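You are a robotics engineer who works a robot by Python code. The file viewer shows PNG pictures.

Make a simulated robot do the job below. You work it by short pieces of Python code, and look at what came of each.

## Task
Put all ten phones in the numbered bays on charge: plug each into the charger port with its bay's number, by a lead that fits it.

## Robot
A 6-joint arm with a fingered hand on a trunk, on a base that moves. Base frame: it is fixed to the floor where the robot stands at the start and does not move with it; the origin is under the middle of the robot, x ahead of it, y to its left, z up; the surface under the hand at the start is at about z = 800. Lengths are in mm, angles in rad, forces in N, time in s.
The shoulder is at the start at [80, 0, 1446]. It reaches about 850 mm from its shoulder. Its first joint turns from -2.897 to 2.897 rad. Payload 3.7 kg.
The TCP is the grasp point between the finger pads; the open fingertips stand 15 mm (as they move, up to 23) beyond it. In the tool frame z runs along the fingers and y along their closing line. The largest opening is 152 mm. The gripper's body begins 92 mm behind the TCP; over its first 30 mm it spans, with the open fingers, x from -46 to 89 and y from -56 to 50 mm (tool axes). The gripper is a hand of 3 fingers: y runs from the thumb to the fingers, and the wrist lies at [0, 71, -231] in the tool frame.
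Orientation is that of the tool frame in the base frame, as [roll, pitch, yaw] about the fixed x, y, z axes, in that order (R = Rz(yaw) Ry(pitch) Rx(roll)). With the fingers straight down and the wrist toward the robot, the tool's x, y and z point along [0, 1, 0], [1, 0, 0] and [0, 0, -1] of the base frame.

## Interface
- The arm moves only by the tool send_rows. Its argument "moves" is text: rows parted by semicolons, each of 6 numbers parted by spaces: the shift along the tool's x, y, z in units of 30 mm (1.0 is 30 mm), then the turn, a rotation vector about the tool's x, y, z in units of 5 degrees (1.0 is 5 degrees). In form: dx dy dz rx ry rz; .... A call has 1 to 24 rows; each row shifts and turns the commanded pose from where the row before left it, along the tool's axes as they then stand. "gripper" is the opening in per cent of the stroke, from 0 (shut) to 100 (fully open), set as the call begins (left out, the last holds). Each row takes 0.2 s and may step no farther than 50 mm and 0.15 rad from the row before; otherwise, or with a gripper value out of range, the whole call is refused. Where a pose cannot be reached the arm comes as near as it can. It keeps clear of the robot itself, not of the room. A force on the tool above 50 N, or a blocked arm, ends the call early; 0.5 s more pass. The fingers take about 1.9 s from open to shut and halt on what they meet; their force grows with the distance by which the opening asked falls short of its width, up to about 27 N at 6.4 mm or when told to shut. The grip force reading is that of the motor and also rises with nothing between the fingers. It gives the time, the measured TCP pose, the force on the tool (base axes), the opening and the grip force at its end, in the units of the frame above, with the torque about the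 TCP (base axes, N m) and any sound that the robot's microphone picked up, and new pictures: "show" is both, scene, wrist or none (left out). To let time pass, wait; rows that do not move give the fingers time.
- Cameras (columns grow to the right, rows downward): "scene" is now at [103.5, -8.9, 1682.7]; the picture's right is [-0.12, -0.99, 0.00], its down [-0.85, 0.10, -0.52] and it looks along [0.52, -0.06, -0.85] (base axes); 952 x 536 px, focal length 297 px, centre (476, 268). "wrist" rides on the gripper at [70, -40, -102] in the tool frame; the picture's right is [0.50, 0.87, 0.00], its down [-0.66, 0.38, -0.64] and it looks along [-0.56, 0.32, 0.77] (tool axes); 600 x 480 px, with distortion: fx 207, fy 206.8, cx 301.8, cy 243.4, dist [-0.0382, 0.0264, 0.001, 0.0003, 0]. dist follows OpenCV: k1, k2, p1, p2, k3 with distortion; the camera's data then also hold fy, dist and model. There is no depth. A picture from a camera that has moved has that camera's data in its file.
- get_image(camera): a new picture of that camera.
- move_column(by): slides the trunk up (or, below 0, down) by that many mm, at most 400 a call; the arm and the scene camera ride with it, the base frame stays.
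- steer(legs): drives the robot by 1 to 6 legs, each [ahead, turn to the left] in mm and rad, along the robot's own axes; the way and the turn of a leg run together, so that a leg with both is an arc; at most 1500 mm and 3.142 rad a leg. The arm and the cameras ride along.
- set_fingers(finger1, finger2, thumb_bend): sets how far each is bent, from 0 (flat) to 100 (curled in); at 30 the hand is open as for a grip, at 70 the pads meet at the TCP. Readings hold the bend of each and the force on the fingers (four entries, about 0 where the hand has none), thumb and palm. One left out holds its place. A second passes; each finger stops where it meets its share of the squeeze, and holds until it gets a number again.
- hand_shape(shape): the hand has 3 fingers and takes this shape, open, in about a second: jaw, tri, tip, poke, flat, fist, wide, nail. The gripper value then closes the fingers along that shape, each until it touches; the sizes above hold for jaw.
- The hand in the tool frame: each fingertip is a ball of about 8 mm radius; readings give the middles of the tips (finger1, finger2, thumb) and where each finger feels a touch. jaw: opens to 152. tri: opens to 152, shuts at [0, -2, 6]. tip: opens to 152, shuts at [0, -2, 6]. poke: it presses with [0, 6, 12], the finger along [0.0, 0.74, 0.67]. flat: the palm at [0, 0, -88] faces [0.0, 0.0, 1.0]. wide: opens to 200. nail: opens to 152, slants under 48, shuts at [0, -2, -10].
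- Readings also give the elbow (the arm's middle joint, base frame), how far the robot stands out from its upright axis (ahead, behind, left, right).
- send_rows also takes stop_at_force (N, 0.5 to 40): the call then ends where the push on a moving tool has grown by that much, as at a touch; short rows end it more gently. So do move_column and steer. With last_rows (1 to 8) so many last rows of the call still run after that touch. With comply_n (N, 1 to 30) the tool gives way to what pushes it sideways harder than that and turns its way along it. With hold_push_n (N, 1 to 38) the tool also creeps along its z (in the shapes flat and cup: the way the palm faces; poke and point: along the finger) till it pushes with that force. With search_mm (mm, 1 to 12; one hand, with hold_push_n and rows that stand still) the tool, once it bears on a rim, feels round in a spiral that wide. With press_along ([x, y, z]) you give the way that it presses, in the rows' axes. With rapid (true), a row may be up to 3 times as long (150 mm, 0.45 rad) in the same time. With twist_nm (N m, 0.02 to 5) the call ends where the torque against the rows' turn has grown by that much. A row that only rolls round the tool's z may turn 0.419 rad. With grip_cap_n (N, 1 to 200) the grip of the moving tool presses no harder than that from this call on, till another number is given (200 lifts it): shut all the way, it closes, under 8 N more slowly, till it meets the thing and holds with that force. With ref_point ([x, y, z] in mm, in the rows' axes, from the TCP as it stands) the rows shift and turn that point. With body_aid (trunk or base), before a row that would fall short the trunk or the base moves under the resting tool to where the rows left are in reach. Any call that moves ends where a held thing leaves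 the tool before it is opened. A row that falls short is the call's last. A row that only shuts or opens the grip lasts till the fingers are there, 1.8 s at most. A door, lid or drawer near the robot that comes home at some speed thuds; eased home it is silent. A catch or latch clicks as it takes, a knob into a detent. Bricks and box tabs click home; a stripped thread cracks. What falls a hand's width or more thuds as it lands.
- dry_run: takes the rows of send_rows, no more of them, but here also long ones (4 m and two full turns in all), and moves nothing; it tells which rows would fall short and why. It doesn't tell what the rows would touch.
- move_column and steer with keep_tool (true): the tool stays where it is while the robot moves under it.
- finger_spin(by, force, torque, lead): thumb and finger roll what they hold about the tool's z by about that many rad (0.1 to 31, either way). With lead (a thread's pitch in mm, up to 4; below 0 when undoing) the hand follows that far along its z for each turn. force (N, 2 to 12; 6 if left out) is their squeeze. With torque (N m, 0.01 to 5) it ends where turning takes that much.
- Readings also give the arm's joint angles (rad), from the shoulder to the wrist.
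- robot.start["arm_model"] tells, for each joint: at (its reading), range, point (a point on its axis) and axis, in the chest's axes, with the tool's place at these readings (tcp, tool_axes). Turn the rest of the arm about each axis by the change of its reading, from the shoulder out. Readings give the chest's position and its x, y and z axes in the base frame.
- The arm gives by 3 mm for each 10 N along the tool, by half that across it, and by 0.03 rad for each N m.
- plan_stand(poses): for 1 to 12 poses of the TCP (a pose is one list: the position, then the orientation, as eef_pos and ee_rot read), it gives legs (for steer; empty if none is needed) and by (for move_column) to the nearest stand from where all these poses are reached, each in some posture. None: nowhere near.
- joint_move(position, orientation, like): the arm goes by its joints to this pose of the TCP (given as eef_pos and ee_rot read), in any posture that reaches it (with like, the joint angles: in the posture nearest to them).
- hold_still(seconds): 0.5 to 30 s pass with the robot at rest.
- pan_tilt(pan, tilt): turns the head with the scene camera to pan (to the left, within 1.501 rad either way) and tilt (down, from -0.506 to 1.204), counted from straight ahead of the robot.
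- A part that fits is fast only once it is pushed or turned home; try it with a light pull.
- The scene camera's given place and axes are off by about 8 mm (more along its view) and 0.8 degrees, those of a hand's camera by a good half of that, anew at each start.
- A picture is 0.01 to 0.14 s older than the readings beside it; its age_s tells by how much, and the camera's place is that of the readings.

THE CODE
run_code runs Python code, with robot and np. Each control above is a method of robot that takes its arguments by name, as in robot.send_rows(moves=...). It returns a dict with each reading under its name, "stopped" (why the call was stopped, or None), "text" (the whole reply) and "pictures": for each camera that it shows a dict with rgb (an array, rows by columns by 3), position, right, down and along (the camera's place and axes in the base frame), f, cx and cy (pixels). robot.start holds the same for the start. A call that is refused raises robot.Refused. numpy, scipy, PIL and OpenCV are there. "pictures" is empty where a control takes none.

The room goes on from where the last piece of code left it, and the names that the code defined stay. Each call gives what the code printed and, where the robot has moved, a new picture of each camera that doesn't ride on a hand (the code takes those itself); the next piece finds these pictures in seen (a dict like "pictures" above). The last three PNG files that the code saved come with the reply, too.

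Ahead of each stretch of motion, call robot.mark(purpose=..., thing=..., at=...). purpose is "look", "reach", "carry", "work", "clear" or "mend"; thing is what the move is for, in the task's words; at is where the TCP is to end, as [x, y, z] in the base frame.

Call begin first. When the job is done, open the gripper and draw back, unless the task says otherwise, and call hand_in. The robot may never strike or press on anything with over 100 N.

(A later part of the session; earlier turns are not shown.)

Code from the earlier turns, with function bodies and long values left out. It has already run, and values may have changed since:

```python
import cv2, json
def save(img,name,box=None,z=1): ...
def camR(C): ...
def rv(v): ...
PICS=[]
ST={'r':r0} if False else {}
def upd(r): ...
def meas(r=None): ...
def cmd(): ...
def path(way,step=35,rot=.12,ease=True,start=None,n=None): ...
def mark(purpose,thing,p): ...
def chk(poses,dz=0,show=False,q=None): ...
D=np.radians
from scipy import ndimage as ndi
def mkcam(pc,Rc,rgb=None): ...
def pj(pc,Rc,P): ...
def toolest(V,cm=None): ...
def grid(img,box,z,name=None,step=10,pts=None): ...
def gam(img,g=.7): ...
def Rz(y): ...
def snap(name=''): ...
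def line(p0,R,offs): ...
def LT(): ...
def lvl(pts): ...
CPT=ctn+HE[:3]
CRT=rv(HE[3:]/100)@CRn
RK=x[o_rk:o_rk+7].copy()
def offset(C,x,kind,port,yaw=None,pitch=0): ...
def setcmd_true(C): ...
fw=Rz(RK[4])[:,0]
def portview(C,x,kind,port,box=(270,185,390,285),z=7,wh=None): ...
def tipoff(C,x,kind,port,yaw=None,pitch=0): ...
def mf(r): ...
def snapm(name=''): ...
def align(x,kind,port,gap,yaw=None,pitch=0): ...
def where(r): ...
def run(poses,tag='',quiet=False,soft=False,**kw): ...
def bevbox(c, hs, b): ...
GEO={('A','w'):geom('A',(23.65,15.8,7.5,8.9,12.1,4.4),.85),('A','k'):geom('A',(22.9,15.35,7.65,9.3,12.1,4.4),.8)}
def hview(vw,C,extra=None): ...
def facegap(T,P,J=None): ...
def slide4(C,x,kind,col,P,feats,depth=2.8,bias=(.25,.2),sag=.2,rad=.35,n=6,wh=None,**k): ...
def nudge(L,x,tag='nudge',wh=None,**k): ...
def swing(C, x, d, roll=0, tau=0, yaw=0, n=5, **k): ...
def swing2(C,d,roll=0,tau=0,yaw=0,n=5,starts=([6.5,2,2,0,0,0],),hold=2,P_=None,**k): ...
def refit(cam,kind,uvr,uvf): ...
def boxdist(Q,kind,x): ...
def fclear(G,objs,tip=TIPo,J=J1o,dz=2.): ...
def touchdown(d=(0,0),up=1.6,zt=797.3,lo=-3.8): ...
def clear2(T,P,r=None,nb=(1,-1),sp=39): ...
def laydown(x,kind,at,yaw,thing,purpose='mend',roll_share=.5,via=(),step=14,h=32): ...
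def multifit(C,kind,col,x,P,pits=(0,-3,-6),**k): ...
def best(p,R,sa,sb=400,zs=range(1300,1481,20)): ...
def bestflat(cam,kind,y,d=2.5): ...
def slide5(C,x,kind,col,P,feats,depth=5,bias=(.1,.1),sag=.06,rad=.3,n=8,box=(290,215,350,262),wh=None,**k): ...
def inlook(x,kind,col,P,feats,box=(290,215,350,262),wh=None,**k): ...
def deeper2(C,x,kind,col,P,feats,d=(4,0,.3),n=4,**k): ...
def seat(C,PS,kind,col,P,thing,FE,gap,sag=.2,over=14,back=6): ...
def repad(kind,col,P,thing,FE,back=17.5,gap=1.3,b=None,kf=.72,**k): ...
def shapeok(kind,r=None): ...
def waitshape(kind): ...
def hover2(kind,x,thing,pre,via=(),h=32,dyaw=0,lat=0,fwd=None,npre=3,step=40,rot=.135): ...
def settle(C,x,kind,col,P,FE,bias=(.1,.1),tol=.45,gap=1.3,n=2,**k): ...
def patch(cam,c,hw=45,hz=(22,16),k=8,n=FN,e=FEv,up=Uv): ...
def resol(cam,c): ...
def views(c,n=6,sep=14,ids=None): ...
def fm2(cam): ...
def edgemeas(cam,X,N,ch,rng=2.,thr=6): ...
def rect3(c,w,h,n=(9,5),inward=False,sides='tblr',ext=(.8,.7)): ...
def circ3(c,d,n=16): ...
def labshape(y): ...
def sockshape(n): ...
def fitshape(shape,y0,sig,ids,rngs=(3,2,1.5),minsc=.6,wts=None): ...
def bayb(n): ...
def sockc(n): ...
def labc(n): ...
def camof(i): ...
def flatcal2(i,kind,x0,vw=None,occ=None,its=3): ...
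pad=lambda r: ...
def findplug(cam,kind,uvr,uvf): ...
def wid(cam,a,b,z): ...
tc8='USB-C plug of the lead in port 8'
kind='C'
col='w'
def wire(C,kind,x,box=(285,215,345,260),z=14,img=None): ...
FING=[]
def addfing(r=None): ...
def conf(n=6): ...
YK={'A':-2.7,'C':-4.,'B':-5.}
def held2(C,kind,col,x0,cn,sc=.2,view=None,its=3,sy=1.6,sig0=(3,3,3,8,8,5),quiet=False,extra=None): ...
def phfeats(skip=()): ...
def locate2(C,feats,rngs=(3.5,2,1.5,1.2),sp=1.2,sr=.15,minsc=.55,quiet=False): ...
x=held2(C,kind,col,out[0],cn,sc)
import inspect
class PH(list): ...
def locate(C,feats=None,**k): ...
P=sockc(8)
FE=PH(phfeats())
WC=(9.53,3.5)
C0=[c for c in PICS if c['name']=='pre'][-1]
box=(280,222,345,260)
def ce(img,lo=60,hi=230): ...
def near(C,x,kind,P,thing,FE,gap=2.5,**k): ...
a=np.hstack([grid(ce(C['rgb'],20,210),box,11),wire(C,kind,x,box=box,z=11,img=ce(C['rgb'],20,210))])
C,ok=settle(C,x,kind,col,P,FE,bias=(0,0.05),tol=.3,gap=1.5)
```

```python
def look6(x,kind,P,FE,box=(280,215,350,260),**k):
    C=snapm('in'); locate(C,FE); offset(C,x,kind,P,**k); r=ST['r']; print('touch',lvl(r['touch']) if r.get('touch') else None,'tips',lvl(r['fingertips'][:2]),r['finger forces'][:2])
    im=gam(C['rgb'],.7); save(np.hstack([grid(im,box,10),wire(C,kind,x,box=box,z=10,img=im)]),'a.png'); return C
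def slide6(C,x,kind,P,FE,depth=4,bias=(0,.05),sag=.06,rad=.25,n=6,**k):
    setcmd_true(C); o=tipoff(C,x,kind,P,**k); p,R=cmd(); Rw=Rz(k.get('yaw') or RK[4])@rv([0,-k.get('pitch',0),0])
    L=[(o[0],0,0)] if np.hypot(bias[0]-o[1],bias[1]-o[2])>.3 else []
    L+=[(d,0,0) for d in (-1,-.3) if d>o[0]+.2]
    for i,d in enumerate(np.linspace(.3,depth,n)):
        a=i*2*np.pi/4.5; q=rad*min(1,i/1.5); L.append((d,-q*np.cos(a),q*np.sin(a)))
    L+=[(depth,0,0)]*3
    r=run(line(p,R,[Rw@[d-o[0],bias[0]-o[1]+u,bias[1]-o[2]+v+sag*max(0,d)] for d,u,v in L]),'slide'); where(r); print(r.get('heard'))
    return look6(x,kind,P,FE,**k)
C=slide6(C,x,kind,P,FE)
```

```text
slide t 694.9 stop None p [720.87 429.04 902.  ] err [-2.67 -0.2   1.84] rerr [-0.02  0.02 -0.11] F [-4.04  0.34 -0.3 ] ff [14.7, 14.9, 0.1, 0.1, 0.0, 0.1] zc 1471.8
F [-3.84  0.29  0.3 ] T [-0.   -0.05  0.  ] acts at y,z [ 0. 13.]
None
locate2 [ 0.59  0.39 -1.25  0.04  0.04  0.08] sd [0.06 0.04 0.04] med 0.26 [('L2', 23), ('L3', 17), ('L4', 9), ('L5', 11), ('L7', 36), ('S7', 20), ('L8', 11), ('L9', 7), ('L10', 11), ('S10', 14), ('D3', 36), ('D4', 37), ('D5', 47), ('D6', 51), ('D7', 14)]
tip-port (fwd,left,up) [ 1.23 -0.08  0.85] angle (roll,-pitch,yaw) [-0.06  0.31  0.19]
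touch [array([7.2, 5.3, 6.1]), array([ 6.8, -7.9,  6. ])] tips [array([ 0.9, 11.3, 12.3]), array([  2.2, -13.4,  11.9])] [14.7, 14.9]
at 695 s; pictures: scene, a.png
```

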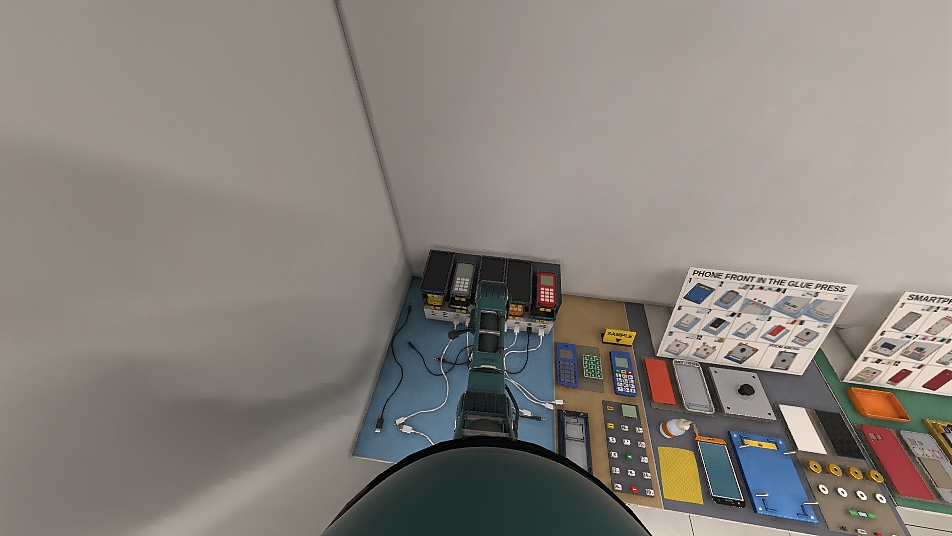

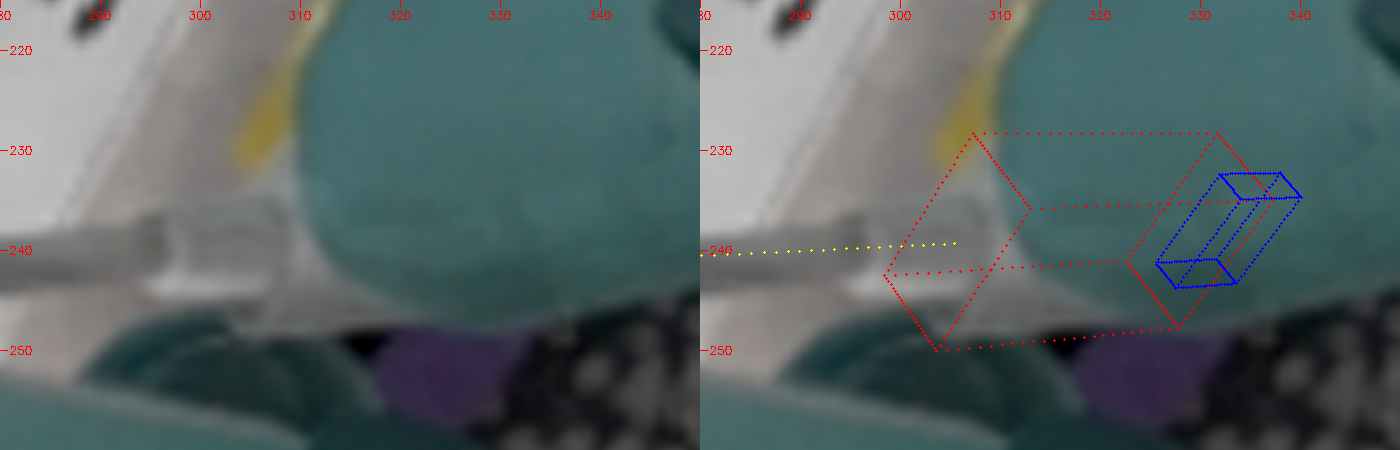

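```python
def edgev(C,us,v0,v1,sign=-1,ch=(1,0,0)):
    g=ndi.gaussian_filter(C['rgb'].astype(float)@np.array(ch),(.3,.6)); o=[]
    for u in us:
        vs=np.arange(v0,v1,.1); pr=ndi.map_coordinates(g,[vs,np.full_like(vs,u)],order=3); d=sign*np.gradient(pr,.1); i=d.argmax(); o.append((vs[i],d[i]))
    return np.array(o)
us=np.arange(305,328,2)
for c in PICS[-8:]:
    e=edgev(c,us,246,251); print(c['name'].ljust(6),e[:,0].round(1),e[:,1].round(0).astype(int))
us=np.array([282,286,290,293])
for c in PICS[-8:]:
    e=edgev(c,us,235,240,-1); e2=edgev(c,us,240.5,246,1); print(c['name'].ljust(6),e[:,0].round(1),e2[:,0].round(1), c['T'][0].round(2) if 'T' in c else '',meas(c['r'])[0])
```

```text
down   [250.9 250.9 250.9 250.9 250.9 250.9 250.9 250.9 250.9 250.6 249.1 247.3] [26 29 33 30 34 35 35 36 40 55 40 35]
lift   [248.7 248.7 248.6 248.6 248.4 248.1 247.7 247.7 247.7 247.6 247.7 247.8] [ 56  85  85  78  72  72 102 108  79  42  20  13]
pre    [248.7 248.7 248.6 248.6 248.4 248.1 247.7 247.7 247.7 247.6 247.7 247.8] [ 59  88  92  85  79  76 110 115  86  45  20  15]
front  [248.6 248.6 248.6 248.6 248.5 250.9 250.8 247.6 247.6 247.6 248.  247.9] [37 46 40 33 19 13 16 22 30 16 15 14]
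near   [248.6 248.6 248.6 248.5 248.2 247.8 247.7 247.6 247.6 247.5 247.5 247.7] [36 42 34 27 18 25 35 36 34 31 14  3]
trim   [248.6 248.6 248.6 248.6 248.4 247.9 247.7 247.6 247.6 247.5 247.6 247.6] [35 41 36 29 20 26 33 34 33 21  5  3]
trim   [248.5 248.6 248.6 248.6 248.5 248.3 248.  247.9 247.6 247.6 247.7 250.9] [41 47 41 36 27 31 28 28 33 23  5  0]
in     [248.7 248.6 248.6 248.6 248.4 247.9 247.6 247.5 247.5 247.5 248.3 248.5] [28 36 40 34 28 37 43 35 23 12  4  7]
down   [235.6 235.5 236.3 236.6] [243.2 243.2 243.1 243.2]  [447.19 263.81 796.9 ]
lift   [236.3 236.5 236.5 236.5] [241.4 241.3 241.2 240.8]  [446.25 262.76 835.3 ]
pre    [236.3 236.5 236.5 236.5] [241.4 241.3 241.1 241.1]  [446.25 262.76 835.3 ]
front  [237.5 237.4 236.7 236.5] [243.6 243.1 242.8 242.5] [709.51 429.33 897.72] [709.46 428.51 897.5 ]
near   [237.4 236.7 236.6 236.4] [243.5 243.1 241.6 241.6] [716.64 428.62 898.96] [716.28 428.17 898.4 ]
trim   [237.4 236.7 236.5 236.4] [243.5 243.1 241.5 241.6] [717.14 428.41 899.75] [716.93 429.18 899.5 ]
trim   [236.5 236.5 236.2 235.6] [242.5 241.9 241.8 241.7] [718.33 429.31 899.51] [719.3  430.76 898.6 ]
in     [238.5 237.8 237.5 237. ] [244.5 243.7 243.5 242.8] [720.77 429.2  900.75] [720.87 429.04 902.  ]
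at 695 s; pictures: none, as the robot has not moved
```

```python
def backoff(C,x,kind,P,FE,bias=(0,0),gap=1.1,extra=1.6,kf=.72,kz=.12,**k):
    F=mf(ST['r']); o=tipoff(C,x,kind,P,**k); setcmd_true(C); p,R=cmd(); Rw=Rz(k.get('yaw') or RK[4])
    un=np.array([F[0]*kf,0,F[0]*kz]); lat=np.array([0,bias[0]-o[1],bias[1]-o[2]]); e=np.array([-gap-o[0],0,0])
    L=[un+e*.5,un+e-[extra,0,0]+lat*.7,un+e-[extra,0,0]+lat,un+e-[extra/2,0,0]+lat,un+e+lat]
    r=run(line(p,R,[Rw@d for d in L]),'back',quiet=True); addfing(r)
    C=snapm('back'); locate(C,FE,quiet=True); offset(C,x,kind,P,**k); print(mf(r),lvl(r['touch'])); return C
mark('mend',tc8,align(x,kind,P,1.1)[0])
C=backoff(C,x,kind,P,FE,kz=0)
e=edgev(C,np.arange(305,328,2),246,251); print(e[:,0].round(1))
im=gam(C['rgb'],.7); box=(280,215,350,260); save(np.hstack([grid(im,box,10),wire(C,kind,x,box=box,z=10,img=im)]),'a.png')
```

```text
tip-port (fwd,left,up) [-1.78  0.16 -0.26] angle (roll,-pitch,yaw) [-0.05  0.24  0.19]
[0.42 0.05 0.4 ] [array([7.1, 4.8, 6.4]), array([ 7.2, -7. ,  6.3])]
[248.6 248.5 248.6 248.6 248.6 248.2 247.8 247.6 247.5 247.4 248.3 250.9]
at 696 s; pictures: scene, a.png
```

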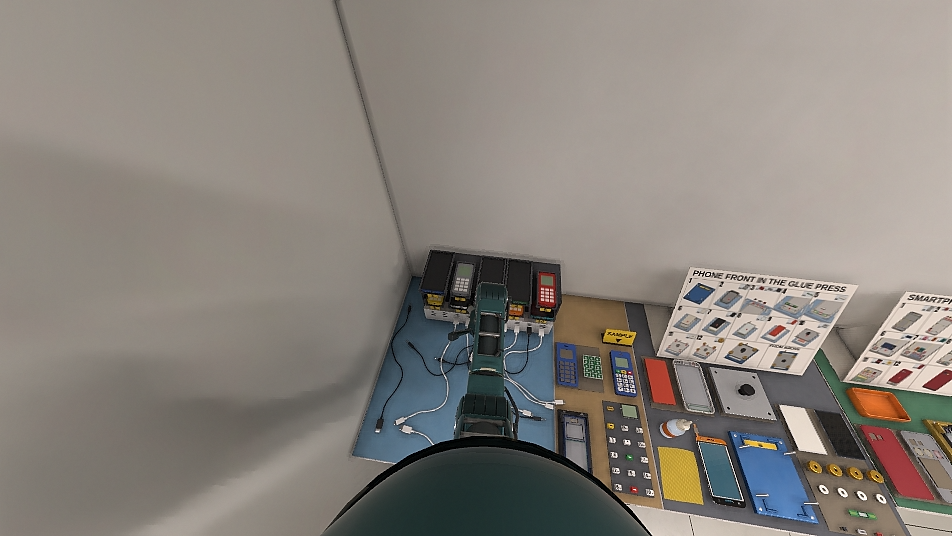

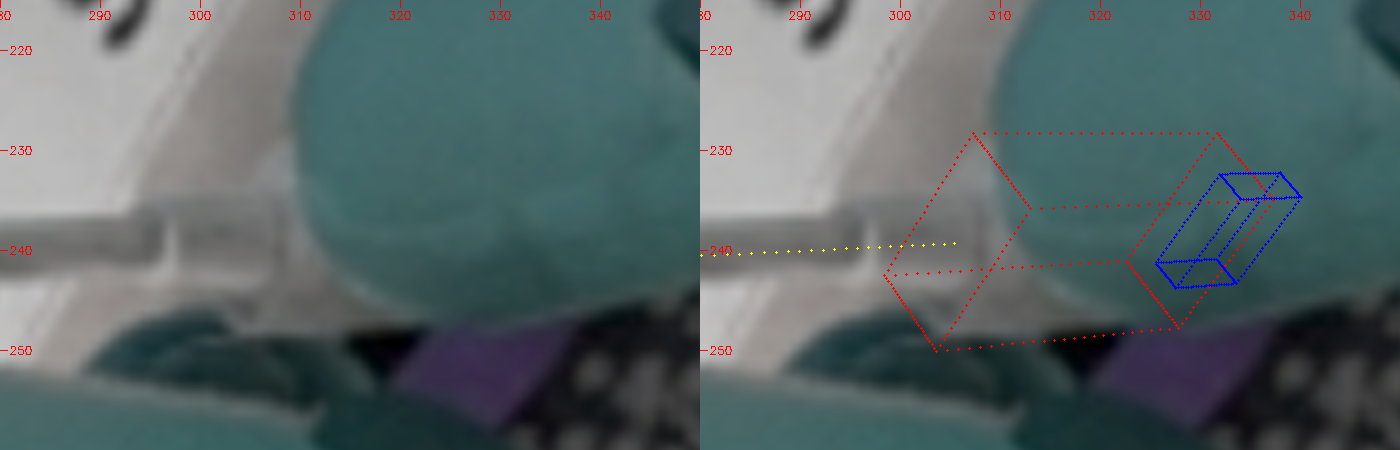

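```python
def poke(C,x,kind,P,FE,depth=3.5,d=(0,0),step=.9,**k):
    setcmd_true(C); o=tipoff(C,x,kind,P,**k); p,R=cmd(); Rw=Rz(k.get('yaw') or RK[4]); tot=depth-o[0]; n=int(np.ceil(tot/step))
    L=[np.array([s,d[0]*min(1,s/1.),d[1]*min(1,s/1.)]) for s in np.linspace(0,tot,n+1)[1:]]; L+=[L[-1]]*3
    r=run(line(p,R,[Rw@q for q in L]),'slide',quiet=True); where(r); print(r.get('heard'))
    return look6(x,kind,P,FE,**k)
mark('work',tc8,align(x,kind,P,-4.3)[0])
C=poke(C,x,kind,P,FE)
```

```text
F [-4.85 -0.11  0.75] T [ 0.02 -0.06 -0.02] acts at y,z [-4. 13.]
None
locate2 [-0.32 -0.5   0.23  0.06  0.06  0.03] sd [0.05 0.04 0.04] med 0.25 [('L2', 22), ('L3', 18), ('L4', 10), ('S4', 5), ('L5', 11), ('L7', 36), ('S7', 20), ('L8', 6), ('L9', 9), ('L10', 11), ('S10', 14), ('D3', 37), ('D4', 37), ('D5', 47), ('D6', 51), ('D7', 16)]
tip-port (fwd,left,up) [ 1.18  0.11 -0.39] angle (roll,-pitch,yaw) [-0.08  0.32  0.18]
touch [array([6.4, 4.4, 6.8]), array([ 7.1, -6.5,  6.4])] tips [array([ 0.9, 11.3, 12.3]), array([  2.2, -13.4,  11.9])] [14.9, 15.2]
at 698 s; pictures: scene, a.png
```

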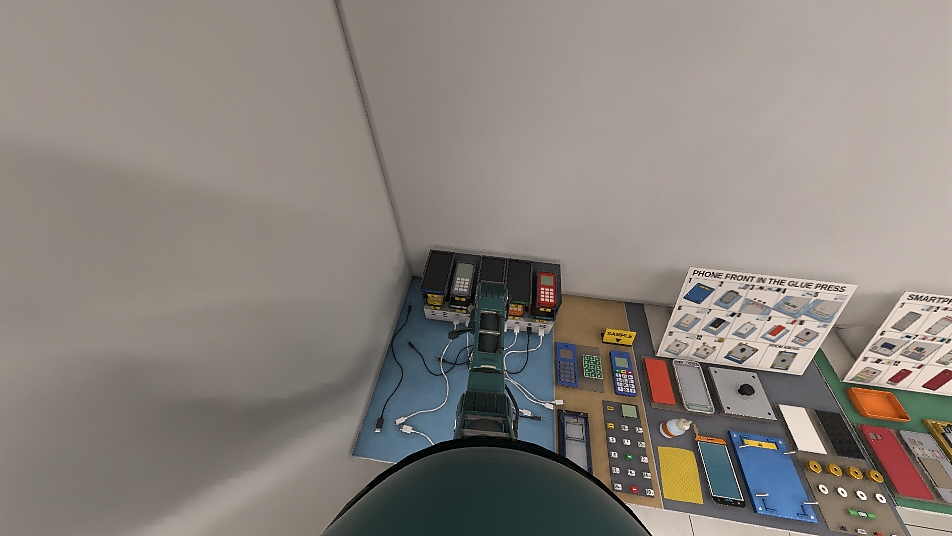

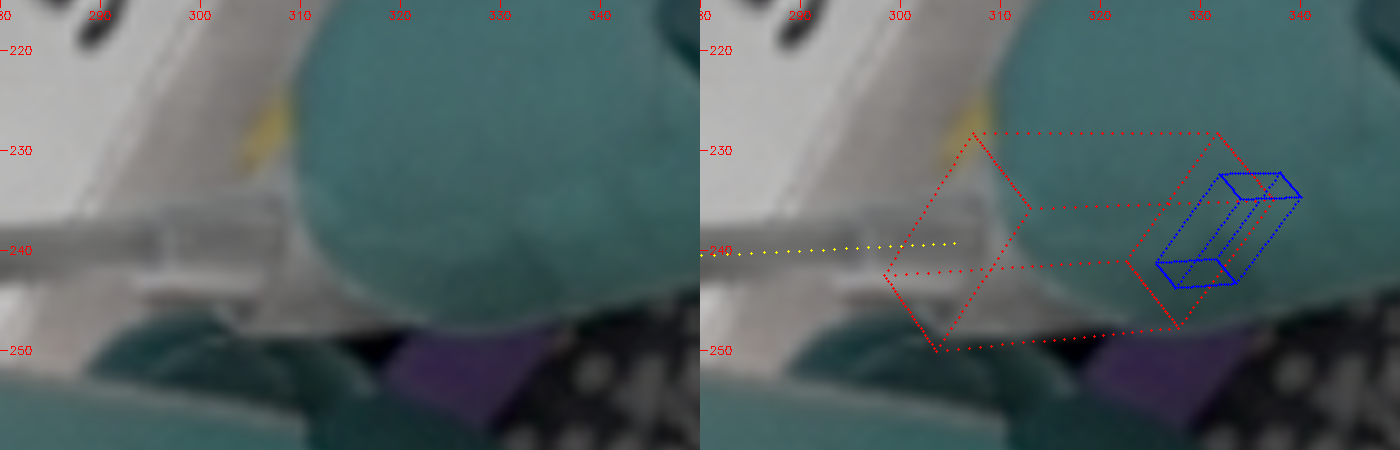

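```python
g=robot.get_image(camera='wrist'); print([k for k in g], g['text'][:600])
r=upd(robot.hold_still(seconds=.5)); print([k for k in r]); print(r['text'][:1500])
```

```text
['stopped', 'text', 'taken', 'pictures'] taken
['stopped', 'text', 't', 'eef_pos', 'ee_rot', 'contact_force', 'mean force', 'torque', 'gripper_width', 'finger_force', 'shape', 'bend', 'finger forces', 'fingertips', 'touch', 'joint angles', 'elbow', 'trunk travel left (down, up)', 'robot x, y, heading', 'stands out', 'chest position', 'chest axes', 'head pan, tilt', 'pictures']
t: 698.6
eef_pos: [781.7, -307.6, 899.6]
ee_rot: [2.576, -0.058, 0.619]
contact_force: [-2.5, 3.1, 0.9]
mean force: [-3.14, 3.28, 0.06]
torque: [0.03, -0.07, -0.02]
gripper_width: 24.7
finger_force: 15.0
shape: fingers
bend: [72.0, 72.0, 100.0]
finger forces: [15.0, 15.3, 0.1, 0.1, 0.1, 0.0]
fingertips: [[11.3, 6.9, -10.2], [-13.4, 7.9, -9.2], [-0.3, 29.8, -40.4]]
touch: [[4.8, 9.2, -2.1], [-6.9, 8.7, -2.1], -]
joint angles: [-0.026, 0.335, 0.0, 1.257, 0.07, -1.721, 0.086]
elbow: [564.8, -64.4, 1159.3]
trunk travel left (down, up): [-833.0, 7.0]
robot x, y, heading: [422.6, 109.2, -0.892]
stands out: [575.0, 268.0, 304.0, 304.0]
chest position: [419.3, 109.7, 1471.3]
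chest axes: [[0.6264, -0.7795, 0.0008], [0.7795, 0.6264, 0.0], [-0.0006, 0.0006, 1.0]]
head pan, tilt: [0.098, 0.902]
at 699 s; pictures: scene
```

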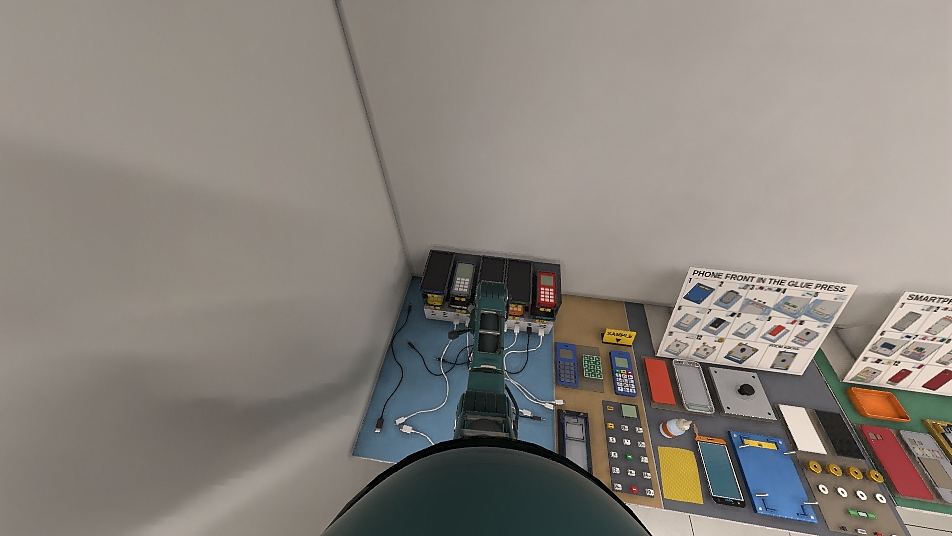

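```python
L_=[(i,c['name'],toolest(c)[0].round(0).tolist()) for i,c in enumerate(PICS) if toolest(c)[0][2]>870]
print(len(PICS),L_)
Cf=[c for c in PICS if c['name']=='front'][-1]
save(cv2.resize(gam(Cf['rgb'],.6)[0:400,300:600],None,fx=3,fy=3,interpolation=cv2.INTER_CUBIC),'a.png')
```

```text
299 [(0, 'back', [439.0, 349.0, 919.0]), (1, 'stand', [513.0, 536.0, 918.0]), (2, 'survey0', [645.0, 575.0, 924.0]), (3, 'survey1', [652.0, 452.0, 911.0]), (4, 'survey2', [648.0, 329.0, 918.0]), (9, 'nail20', [638.0, 282.0, 872.0]), (10, 'nail20t', [638.0, 282.0, 872.0]), (134, 'draw', [588.0, 660.0, 976.0]), (135, 'draw', [530.0, 650.0, 1087.0]), (136, 'draw', [533.0, 563.0, 1069.0]), (137, 'draw', [687.0, 609.0, 1179.0]), (147, 'look', [654.0, 301.0, 883.0]), (269, 'pass', [639.0, 290.0, 891.0]), (292, 'front', [709.0, 430.0, 897.0]), (293, 'near', [717.0, 429.0, 899.0]), (294, 'trim', [717.0, 429.0, 899.0]), (295, 'trim', [720.0, 430.0, 898.0]), (296, 'in', [720.0, 429.0, 902.0]), (297, 'back', [718.0, 429.0, 900.0]), (298, 'in', [721.0, 430.0, 899.0])]
at 699 s; pictures: a.png
```

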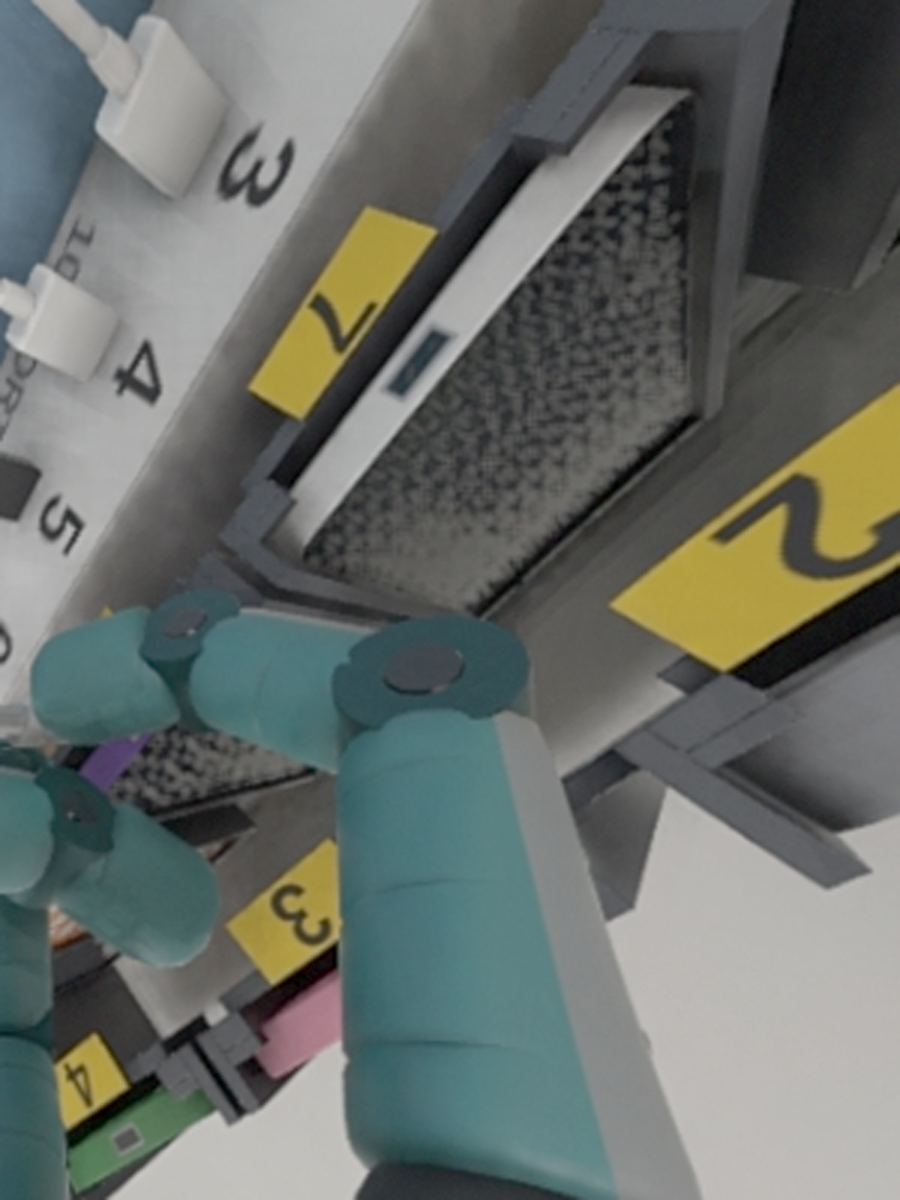

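```python
def front(C,b0,b1,z0,z1,s=4,a=746):
    cam=C.get('cam') or mkcam(*(lambda T:(T[0]+T[1]@CPT,T[1]@CRT))(toolest(C)),C['rgb'])
    bb,zz=np.meshgrid(np.arange(b1,b0,-1/s),np.arange(z1,z0,-1/s)); X=np.c_[(a+.0102*(bb-428)).ravel(),bb.ravel(),zz.ravel()]
    uv=pj(cam['position'],camR(cam),X).astype(np.float32); q=(X-cam['position'])@camR(cam); bad=(q[:,2]<10)|(np.hypot(q[:,0],q[:,1])>2*q[:,2]); uv[bad]=-5
    im=cv2.remap(gam(C['rgb'],.6),uv[:,0].reshape(bb.shape),uv[:,1].reshape(bb.shape),cv2.INTER_CUBIC)
    for b in range(int(np.ceil(b0/20)*20),b1,20): cv2.putText(im,str(b),(int((b1-b)*s)-12,12),0,.35,(255,0,0)); cv2.line(im,(int((b1-b)*s),14),(int((b1-b)*s),20),(255,0,0))
    for z in range(int(np.ceil(z0/20)*20),z1,20): cv2.putText(im,str(z),(0,int((z1-z)*s)+4),0,.35,(255,0,0)); cv2.line(im,(28,int((z1-z)*s)),(34,int((z1-z)*s)),(255,0,0))
    return im
save(np.vstack([front(PICS[3],330,660,870,1010),front(PICS[4],210,540,870,1010)]),'a.png')
```

```text
at 699 s; pictures: a.png
```

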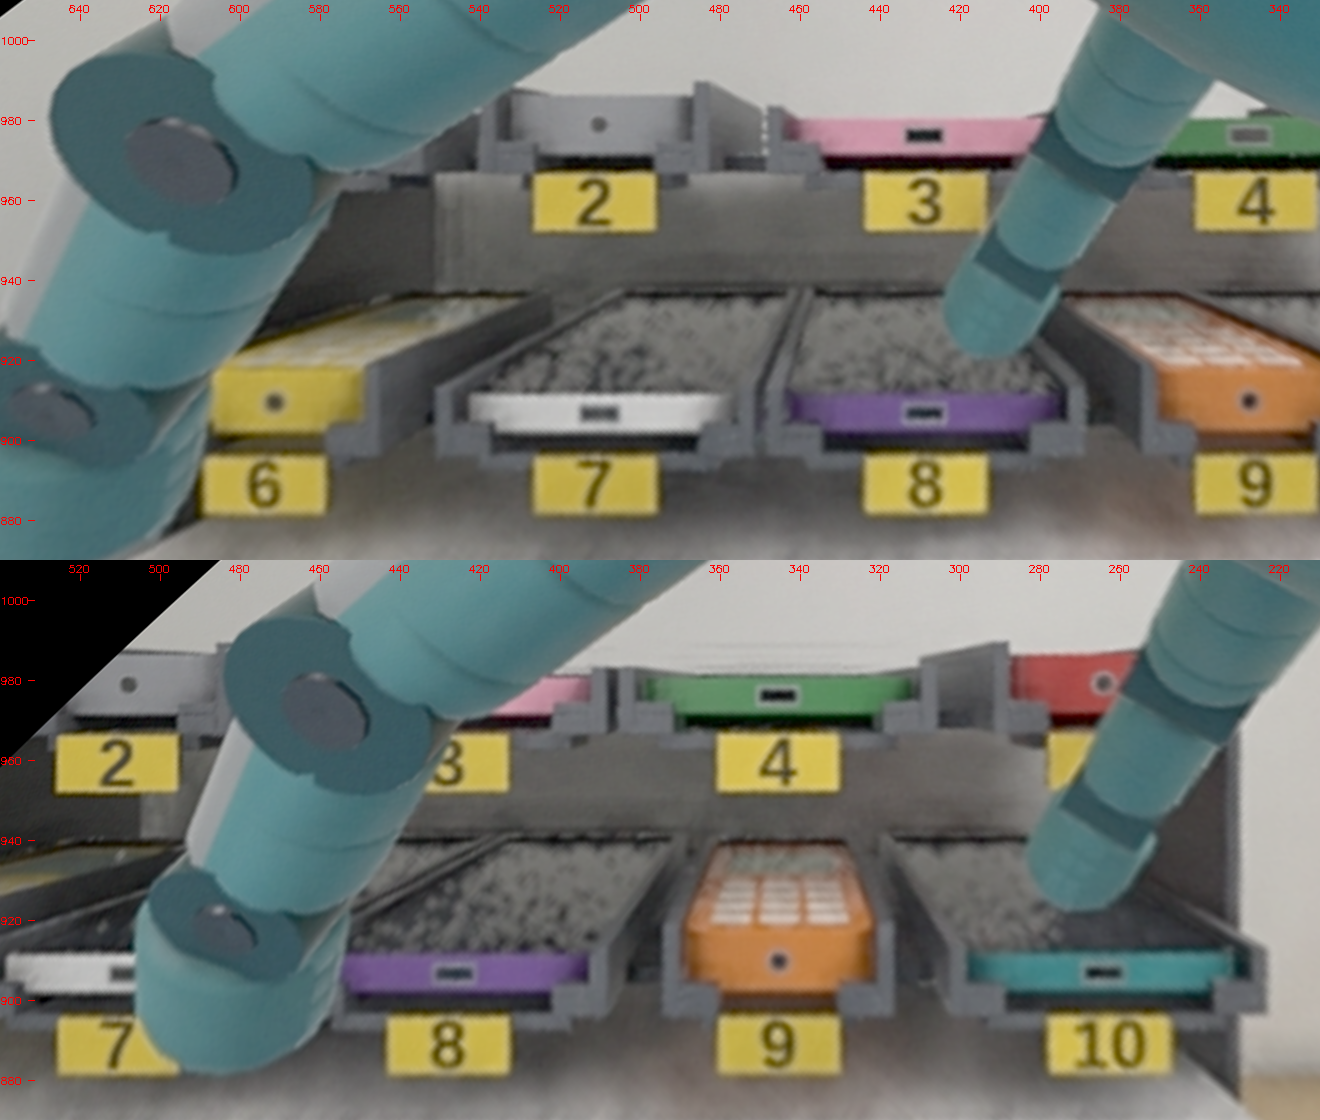

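```python
setcmd_true(C); p,R=cmd(); Rw=Rz(RK[4]); pv=p+R@LT()@conf()[0]; ax=Rw[:,1]
def piv(p,R,pv,deg,d=(0,0,0),roll=0):
    Q=rv(Rw[:,1]*D(deg))@rv(Rw[:,0]*D(roll)); return pv+Q@(p-pv)+Rw@np.array(d,float),Q@R
ps=[piv(p,R,pv,8.7*s,(-1.0*min(1,2*s),0,-2.8*s)) for s in (.15,.4,.65,.85,1)]
print([np.degrees(np.arcsin(q[1][2,1])).round(1) for q in ps])
pe,Re=ps[-1]; ps+=[(pe-fw*2.5,Re),(pe-fw*5,Re),(pe-fw*6.5,Re),(pe-fw*5.5,Re)]
print(chk(ps)[:2]); mark('mend',tc8,ps[-1][0])
r=run(ps,'pivot'); print(lvl(r['touch']),lvl(r['fingertips']))
C=snapm('piv'); locate(C,FE)
xg=np.array([22,0,5.9+15*np.sin(D(17)),1.8,14,0.]); offset(C,xg,kind,P)
im=gam(C['rgb'],.7); box=(280,215,360,265); save(np.hstack([grid(im,box,9),wire(C,kind,xg,box=box,z=9,img=im)]),'a.png'); save(gam(C['rgb'],.8),'b.png',z=2)
```

```text
[np.float64(30.9), np.float64(28.7), np.float64(26.6), np.float64(24.8), np.float64(23.5)]
(np.float64(0.586), np.float64(0.0))
pivot t 700.7 stop None p [714.2 429.4 898.1] err [ 0.88 -0.06  0.29] rerr [-0.36 -0.25 -0.06] F [1.09 0.42 0.1 ] ff [12.2, 12.3, 0.0, 0.1, 0.0, 0.0] zc 1471.4
[array([5.8, 5.1, 5.5]), array([ 6.1, -6.2,  5.7])] [array([ 0.5, 10.4, 11.9]), array([  2.2, -13.4,  11.9]), array([ 5.6, -0.3, 49.9])]
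locate2 [-0.05 -0.19  0.23  0.08  0.04 -0.  ] sd [0.05 0.04 0.04] med 0.26 [('L2', 18), ('L3', 23), ('L4', 10), ('L5', 11), ('L7', 36), ('S7', 20), ('L9', 10), ('L10', 20), ('S10', 13), ('D3', 35), ('D4', 36), ('D5', 46), ('D6', 46), ('D7', 15), ('D9', 5)]
tip-port (fwd,left,up) [-4.2  -0.46 -0.13] angle (roll,-pitch,yaw) [ 3.01 -7.88 -0.57]
at 701 s; pictures: scene, a.png, b.png
```

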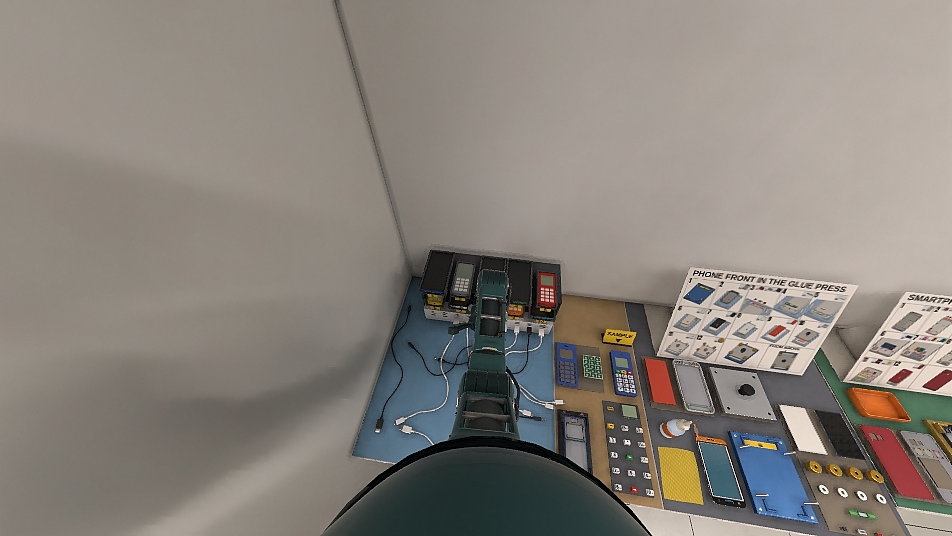

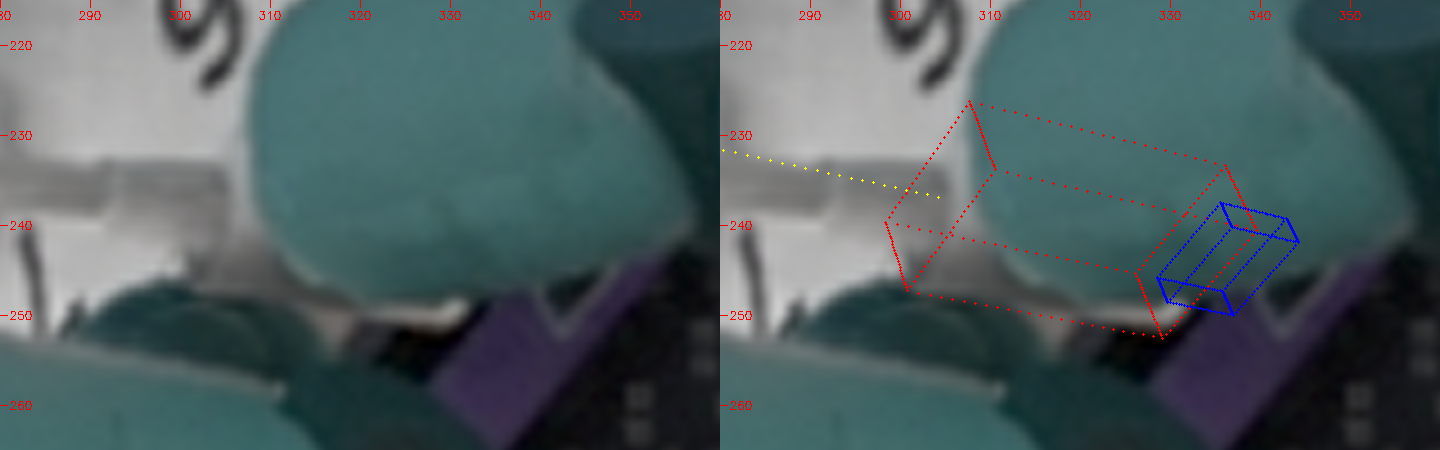

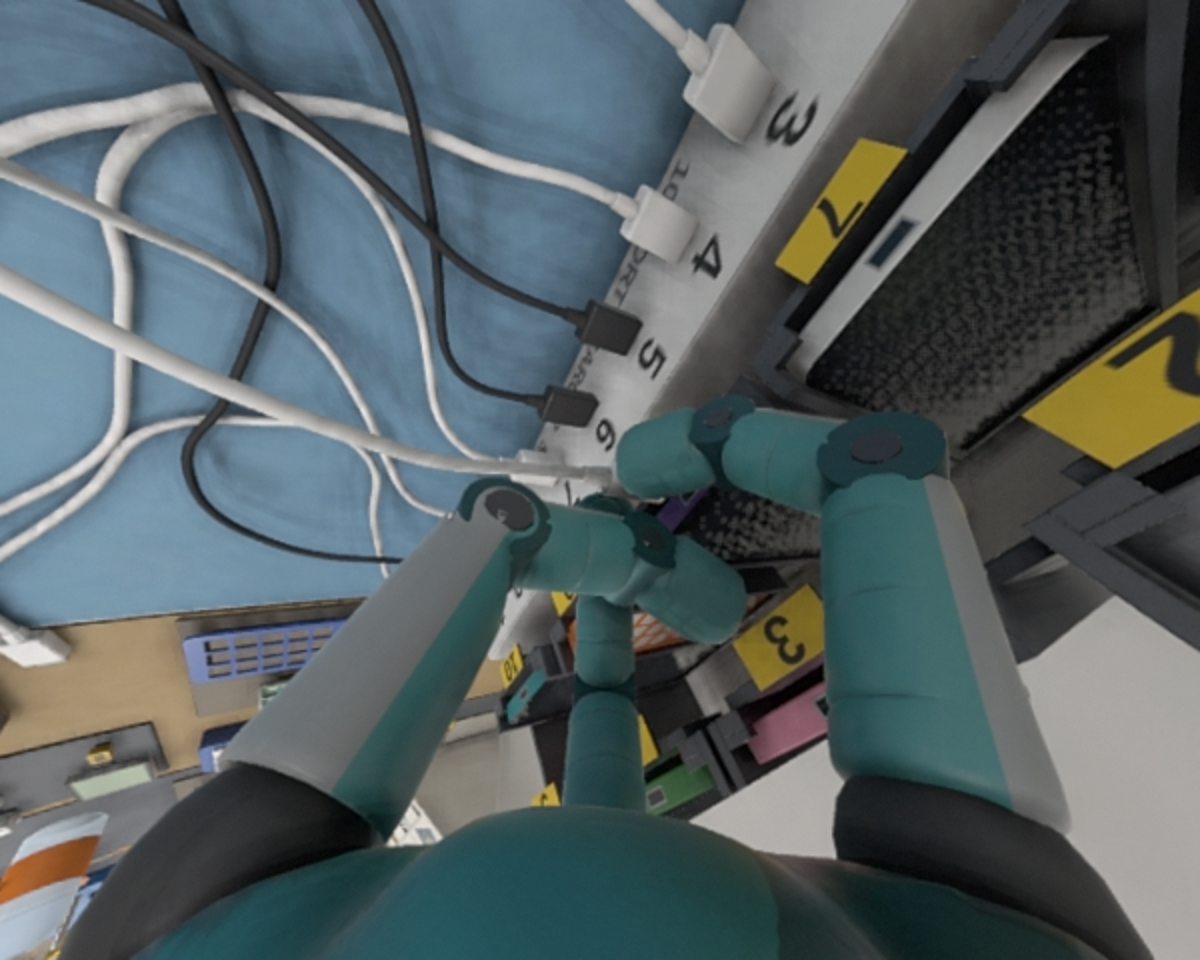

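```python
FING.clear(); addfing(); cn=np.array([5.95,-.55,5.6])
res=[]
for x0 in ([21.5,0,9,1.8,12,0],[21.5,0,8,1.8,9,0],[22.5,-.5,8.5,0,10,0]):
    vw=[]; y=held2(C,kind,col,x0,cn,.25,view=vw,sig0=(3,3,3,8,8,1.5),sy=2.5); res.append((y,vw)); offset(C,y,kind,P)
y,vw=res[0]; hview(vw,C,portview(C,y,kind,P,box=(290,215,360,265),z=9,wh=WC))
box=(285,225,350,260); im=ce(C['rgb'],0,170); save(np.vstack([grid(im,box,16),wire(C,kind,y,box=box,z=16,img=im)]),'b.png')
```

```text
held [19.93  0.97 11.52  6.08 18.97 -0.35] rms 11.3 contact [-15.2  -0.   -1. ] tip [25.85  1.6  13.56]
tip-port (fwd,left,up) [-6.21  0.92  1.92] angle (roll,-pitch,yaw) [  3.57 -12.97   3.44]
held [19.34  0.39 10.56  3.99 16.21 -1.55] rms 11.0 contact [-14.3   0.   -1. ] tip [25.38  0.81 12.32]
tip-port (fwd,left,up) [-6.84  0.22  0.7 ] angle (roll,-pitch,yaw) [  1.88 -10.17   1.38]
held [22.26  0.11 10.48  2.42 12.61 -0.03] rms 10.3 contact [-17.    0.   -1.2] tip [28.4   0.37 11.85]
tip-port (fwd,left,up) [-3.9  -0.3  -0.12] angle (roll,-pitch,yaw) [ 3.1  -6.51  0.08]
at 701 s; pictures: a.png, b.png
```

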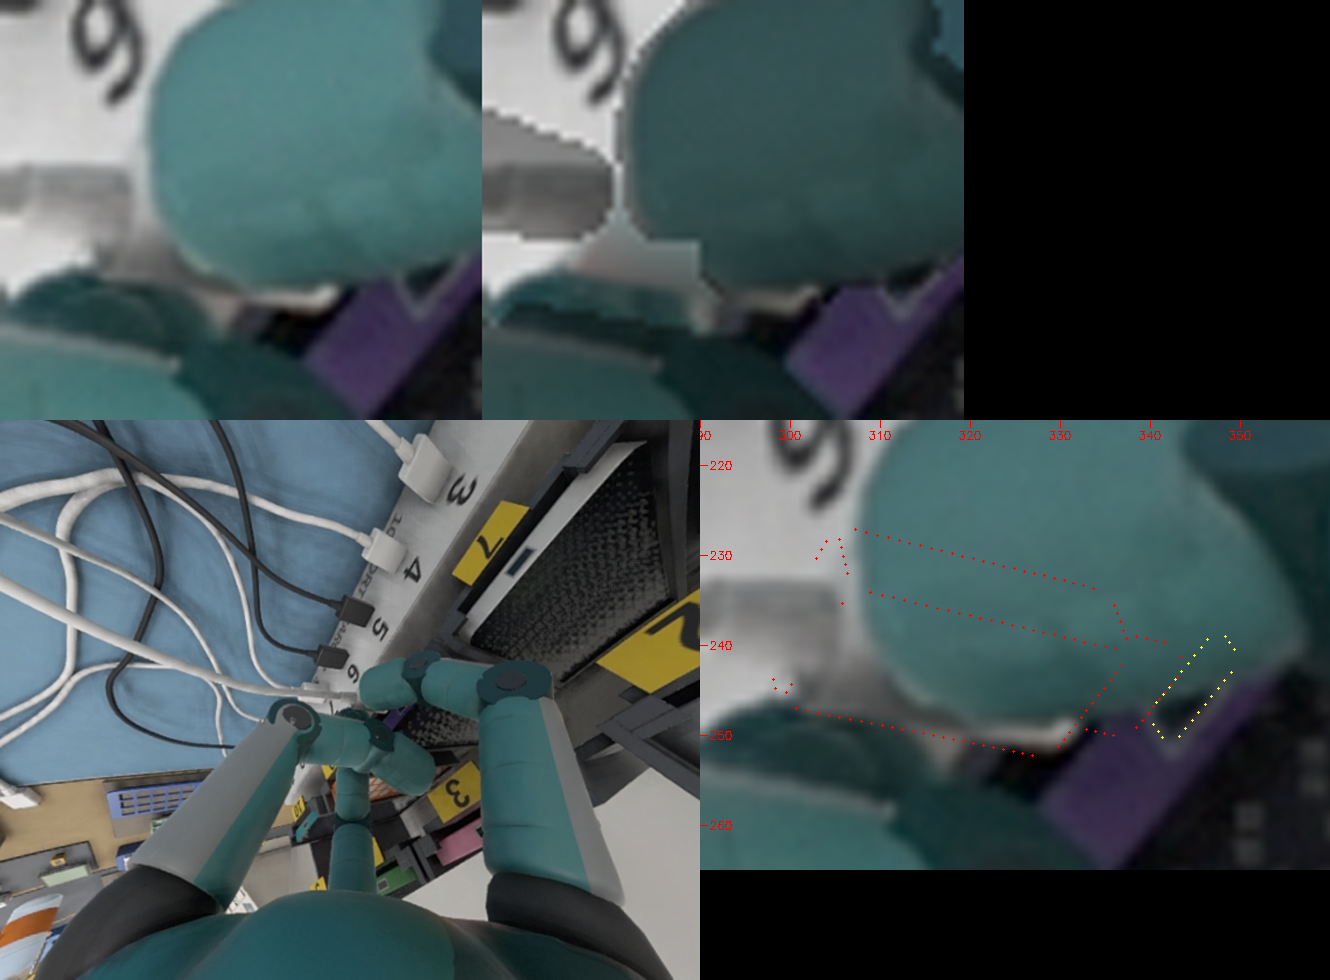

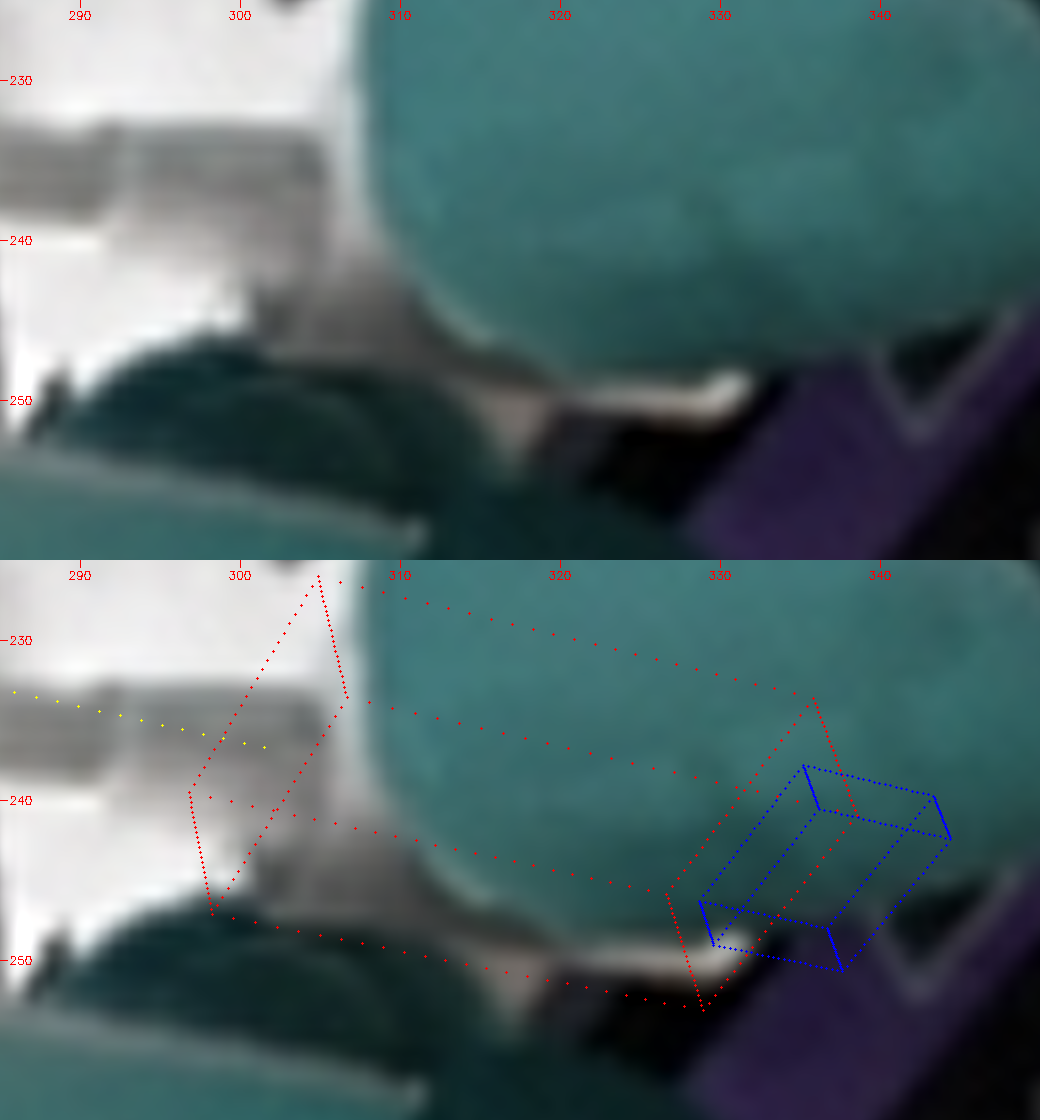

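```python
print([np.shape(g) for g in GEO['C','w']], np.ptp(GEO['C','w'][0],axis=0), np.ptp(GEO['C','w'][1],axis=0)); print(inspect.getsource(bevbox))
def scan(C,p0,p1,sign,ch=(1,0,0),sm=.5):
    g=ndi.gaussian_filter(C['rgb'].astype(float)@np.array(ch),sm); p0=np.array(p0,float); p1=np.array(p1,float); n=int(np.linalg.norm(p1-p0)*10)+1
    Q=np.linspace(p0,p1,n); pr=ndi.map_coordinates(g,[Q[:,1],Q[:,0]],order=3); d=sign*np.gradient(pr,.1); i=d.argmax(); return Q[i],d[i]
def hulld(uv,pts):
    h=cv2.convexHull((uv*100).astype(np.float32)); return np.array([-cv2.pointPolygonTest(h,(float(p[0]*100),float(p[1]*100)),True)/100 for p in pts])
def cyl(x0,x1,r,n=24):
    a=np.linspace(0,2*np.pi,n,endpoint=False); return np.array([[xx,r*np.cos(t),r*np.sin(t)] for xx in(x0,x1) for t in a])
eb=[scan(C,(u,247.5+(u-303)*.152-2),(u,247.5+(u-303)*.152+2),-1) for u in list(range(303,314))+list(range(320,330))]
ef=[scan(C,(329.5,v-1.0),(333.5,v+1.6),-1) for v in (248.6,249.2)]
er=[scan(C,(298,v+.6),(303,v-.8),-1) for v in (243.5,244.3)]
el=[scan(C,(u,231),(u,235),-1) for u in range(294,304)]
for n_,e in (('b',eb),('f',ef),('r',er),('rel',el)): print(n_,[(q.round(1).tolist(),round(d)) for q,d in e])
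print(C['rgb'][243:254,298:335,0])
```

```text
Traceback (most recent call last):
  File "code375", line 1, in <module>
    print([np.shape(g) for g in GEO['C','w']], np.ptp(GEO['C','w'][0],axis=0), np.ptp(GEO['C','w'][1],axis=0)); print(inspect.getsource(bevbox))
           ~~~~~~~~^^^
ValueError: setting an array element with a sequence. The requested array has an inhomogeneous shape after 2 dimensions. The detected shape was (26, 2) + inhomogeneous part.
at 701 s; pictures: none, as the robot has not moved
```

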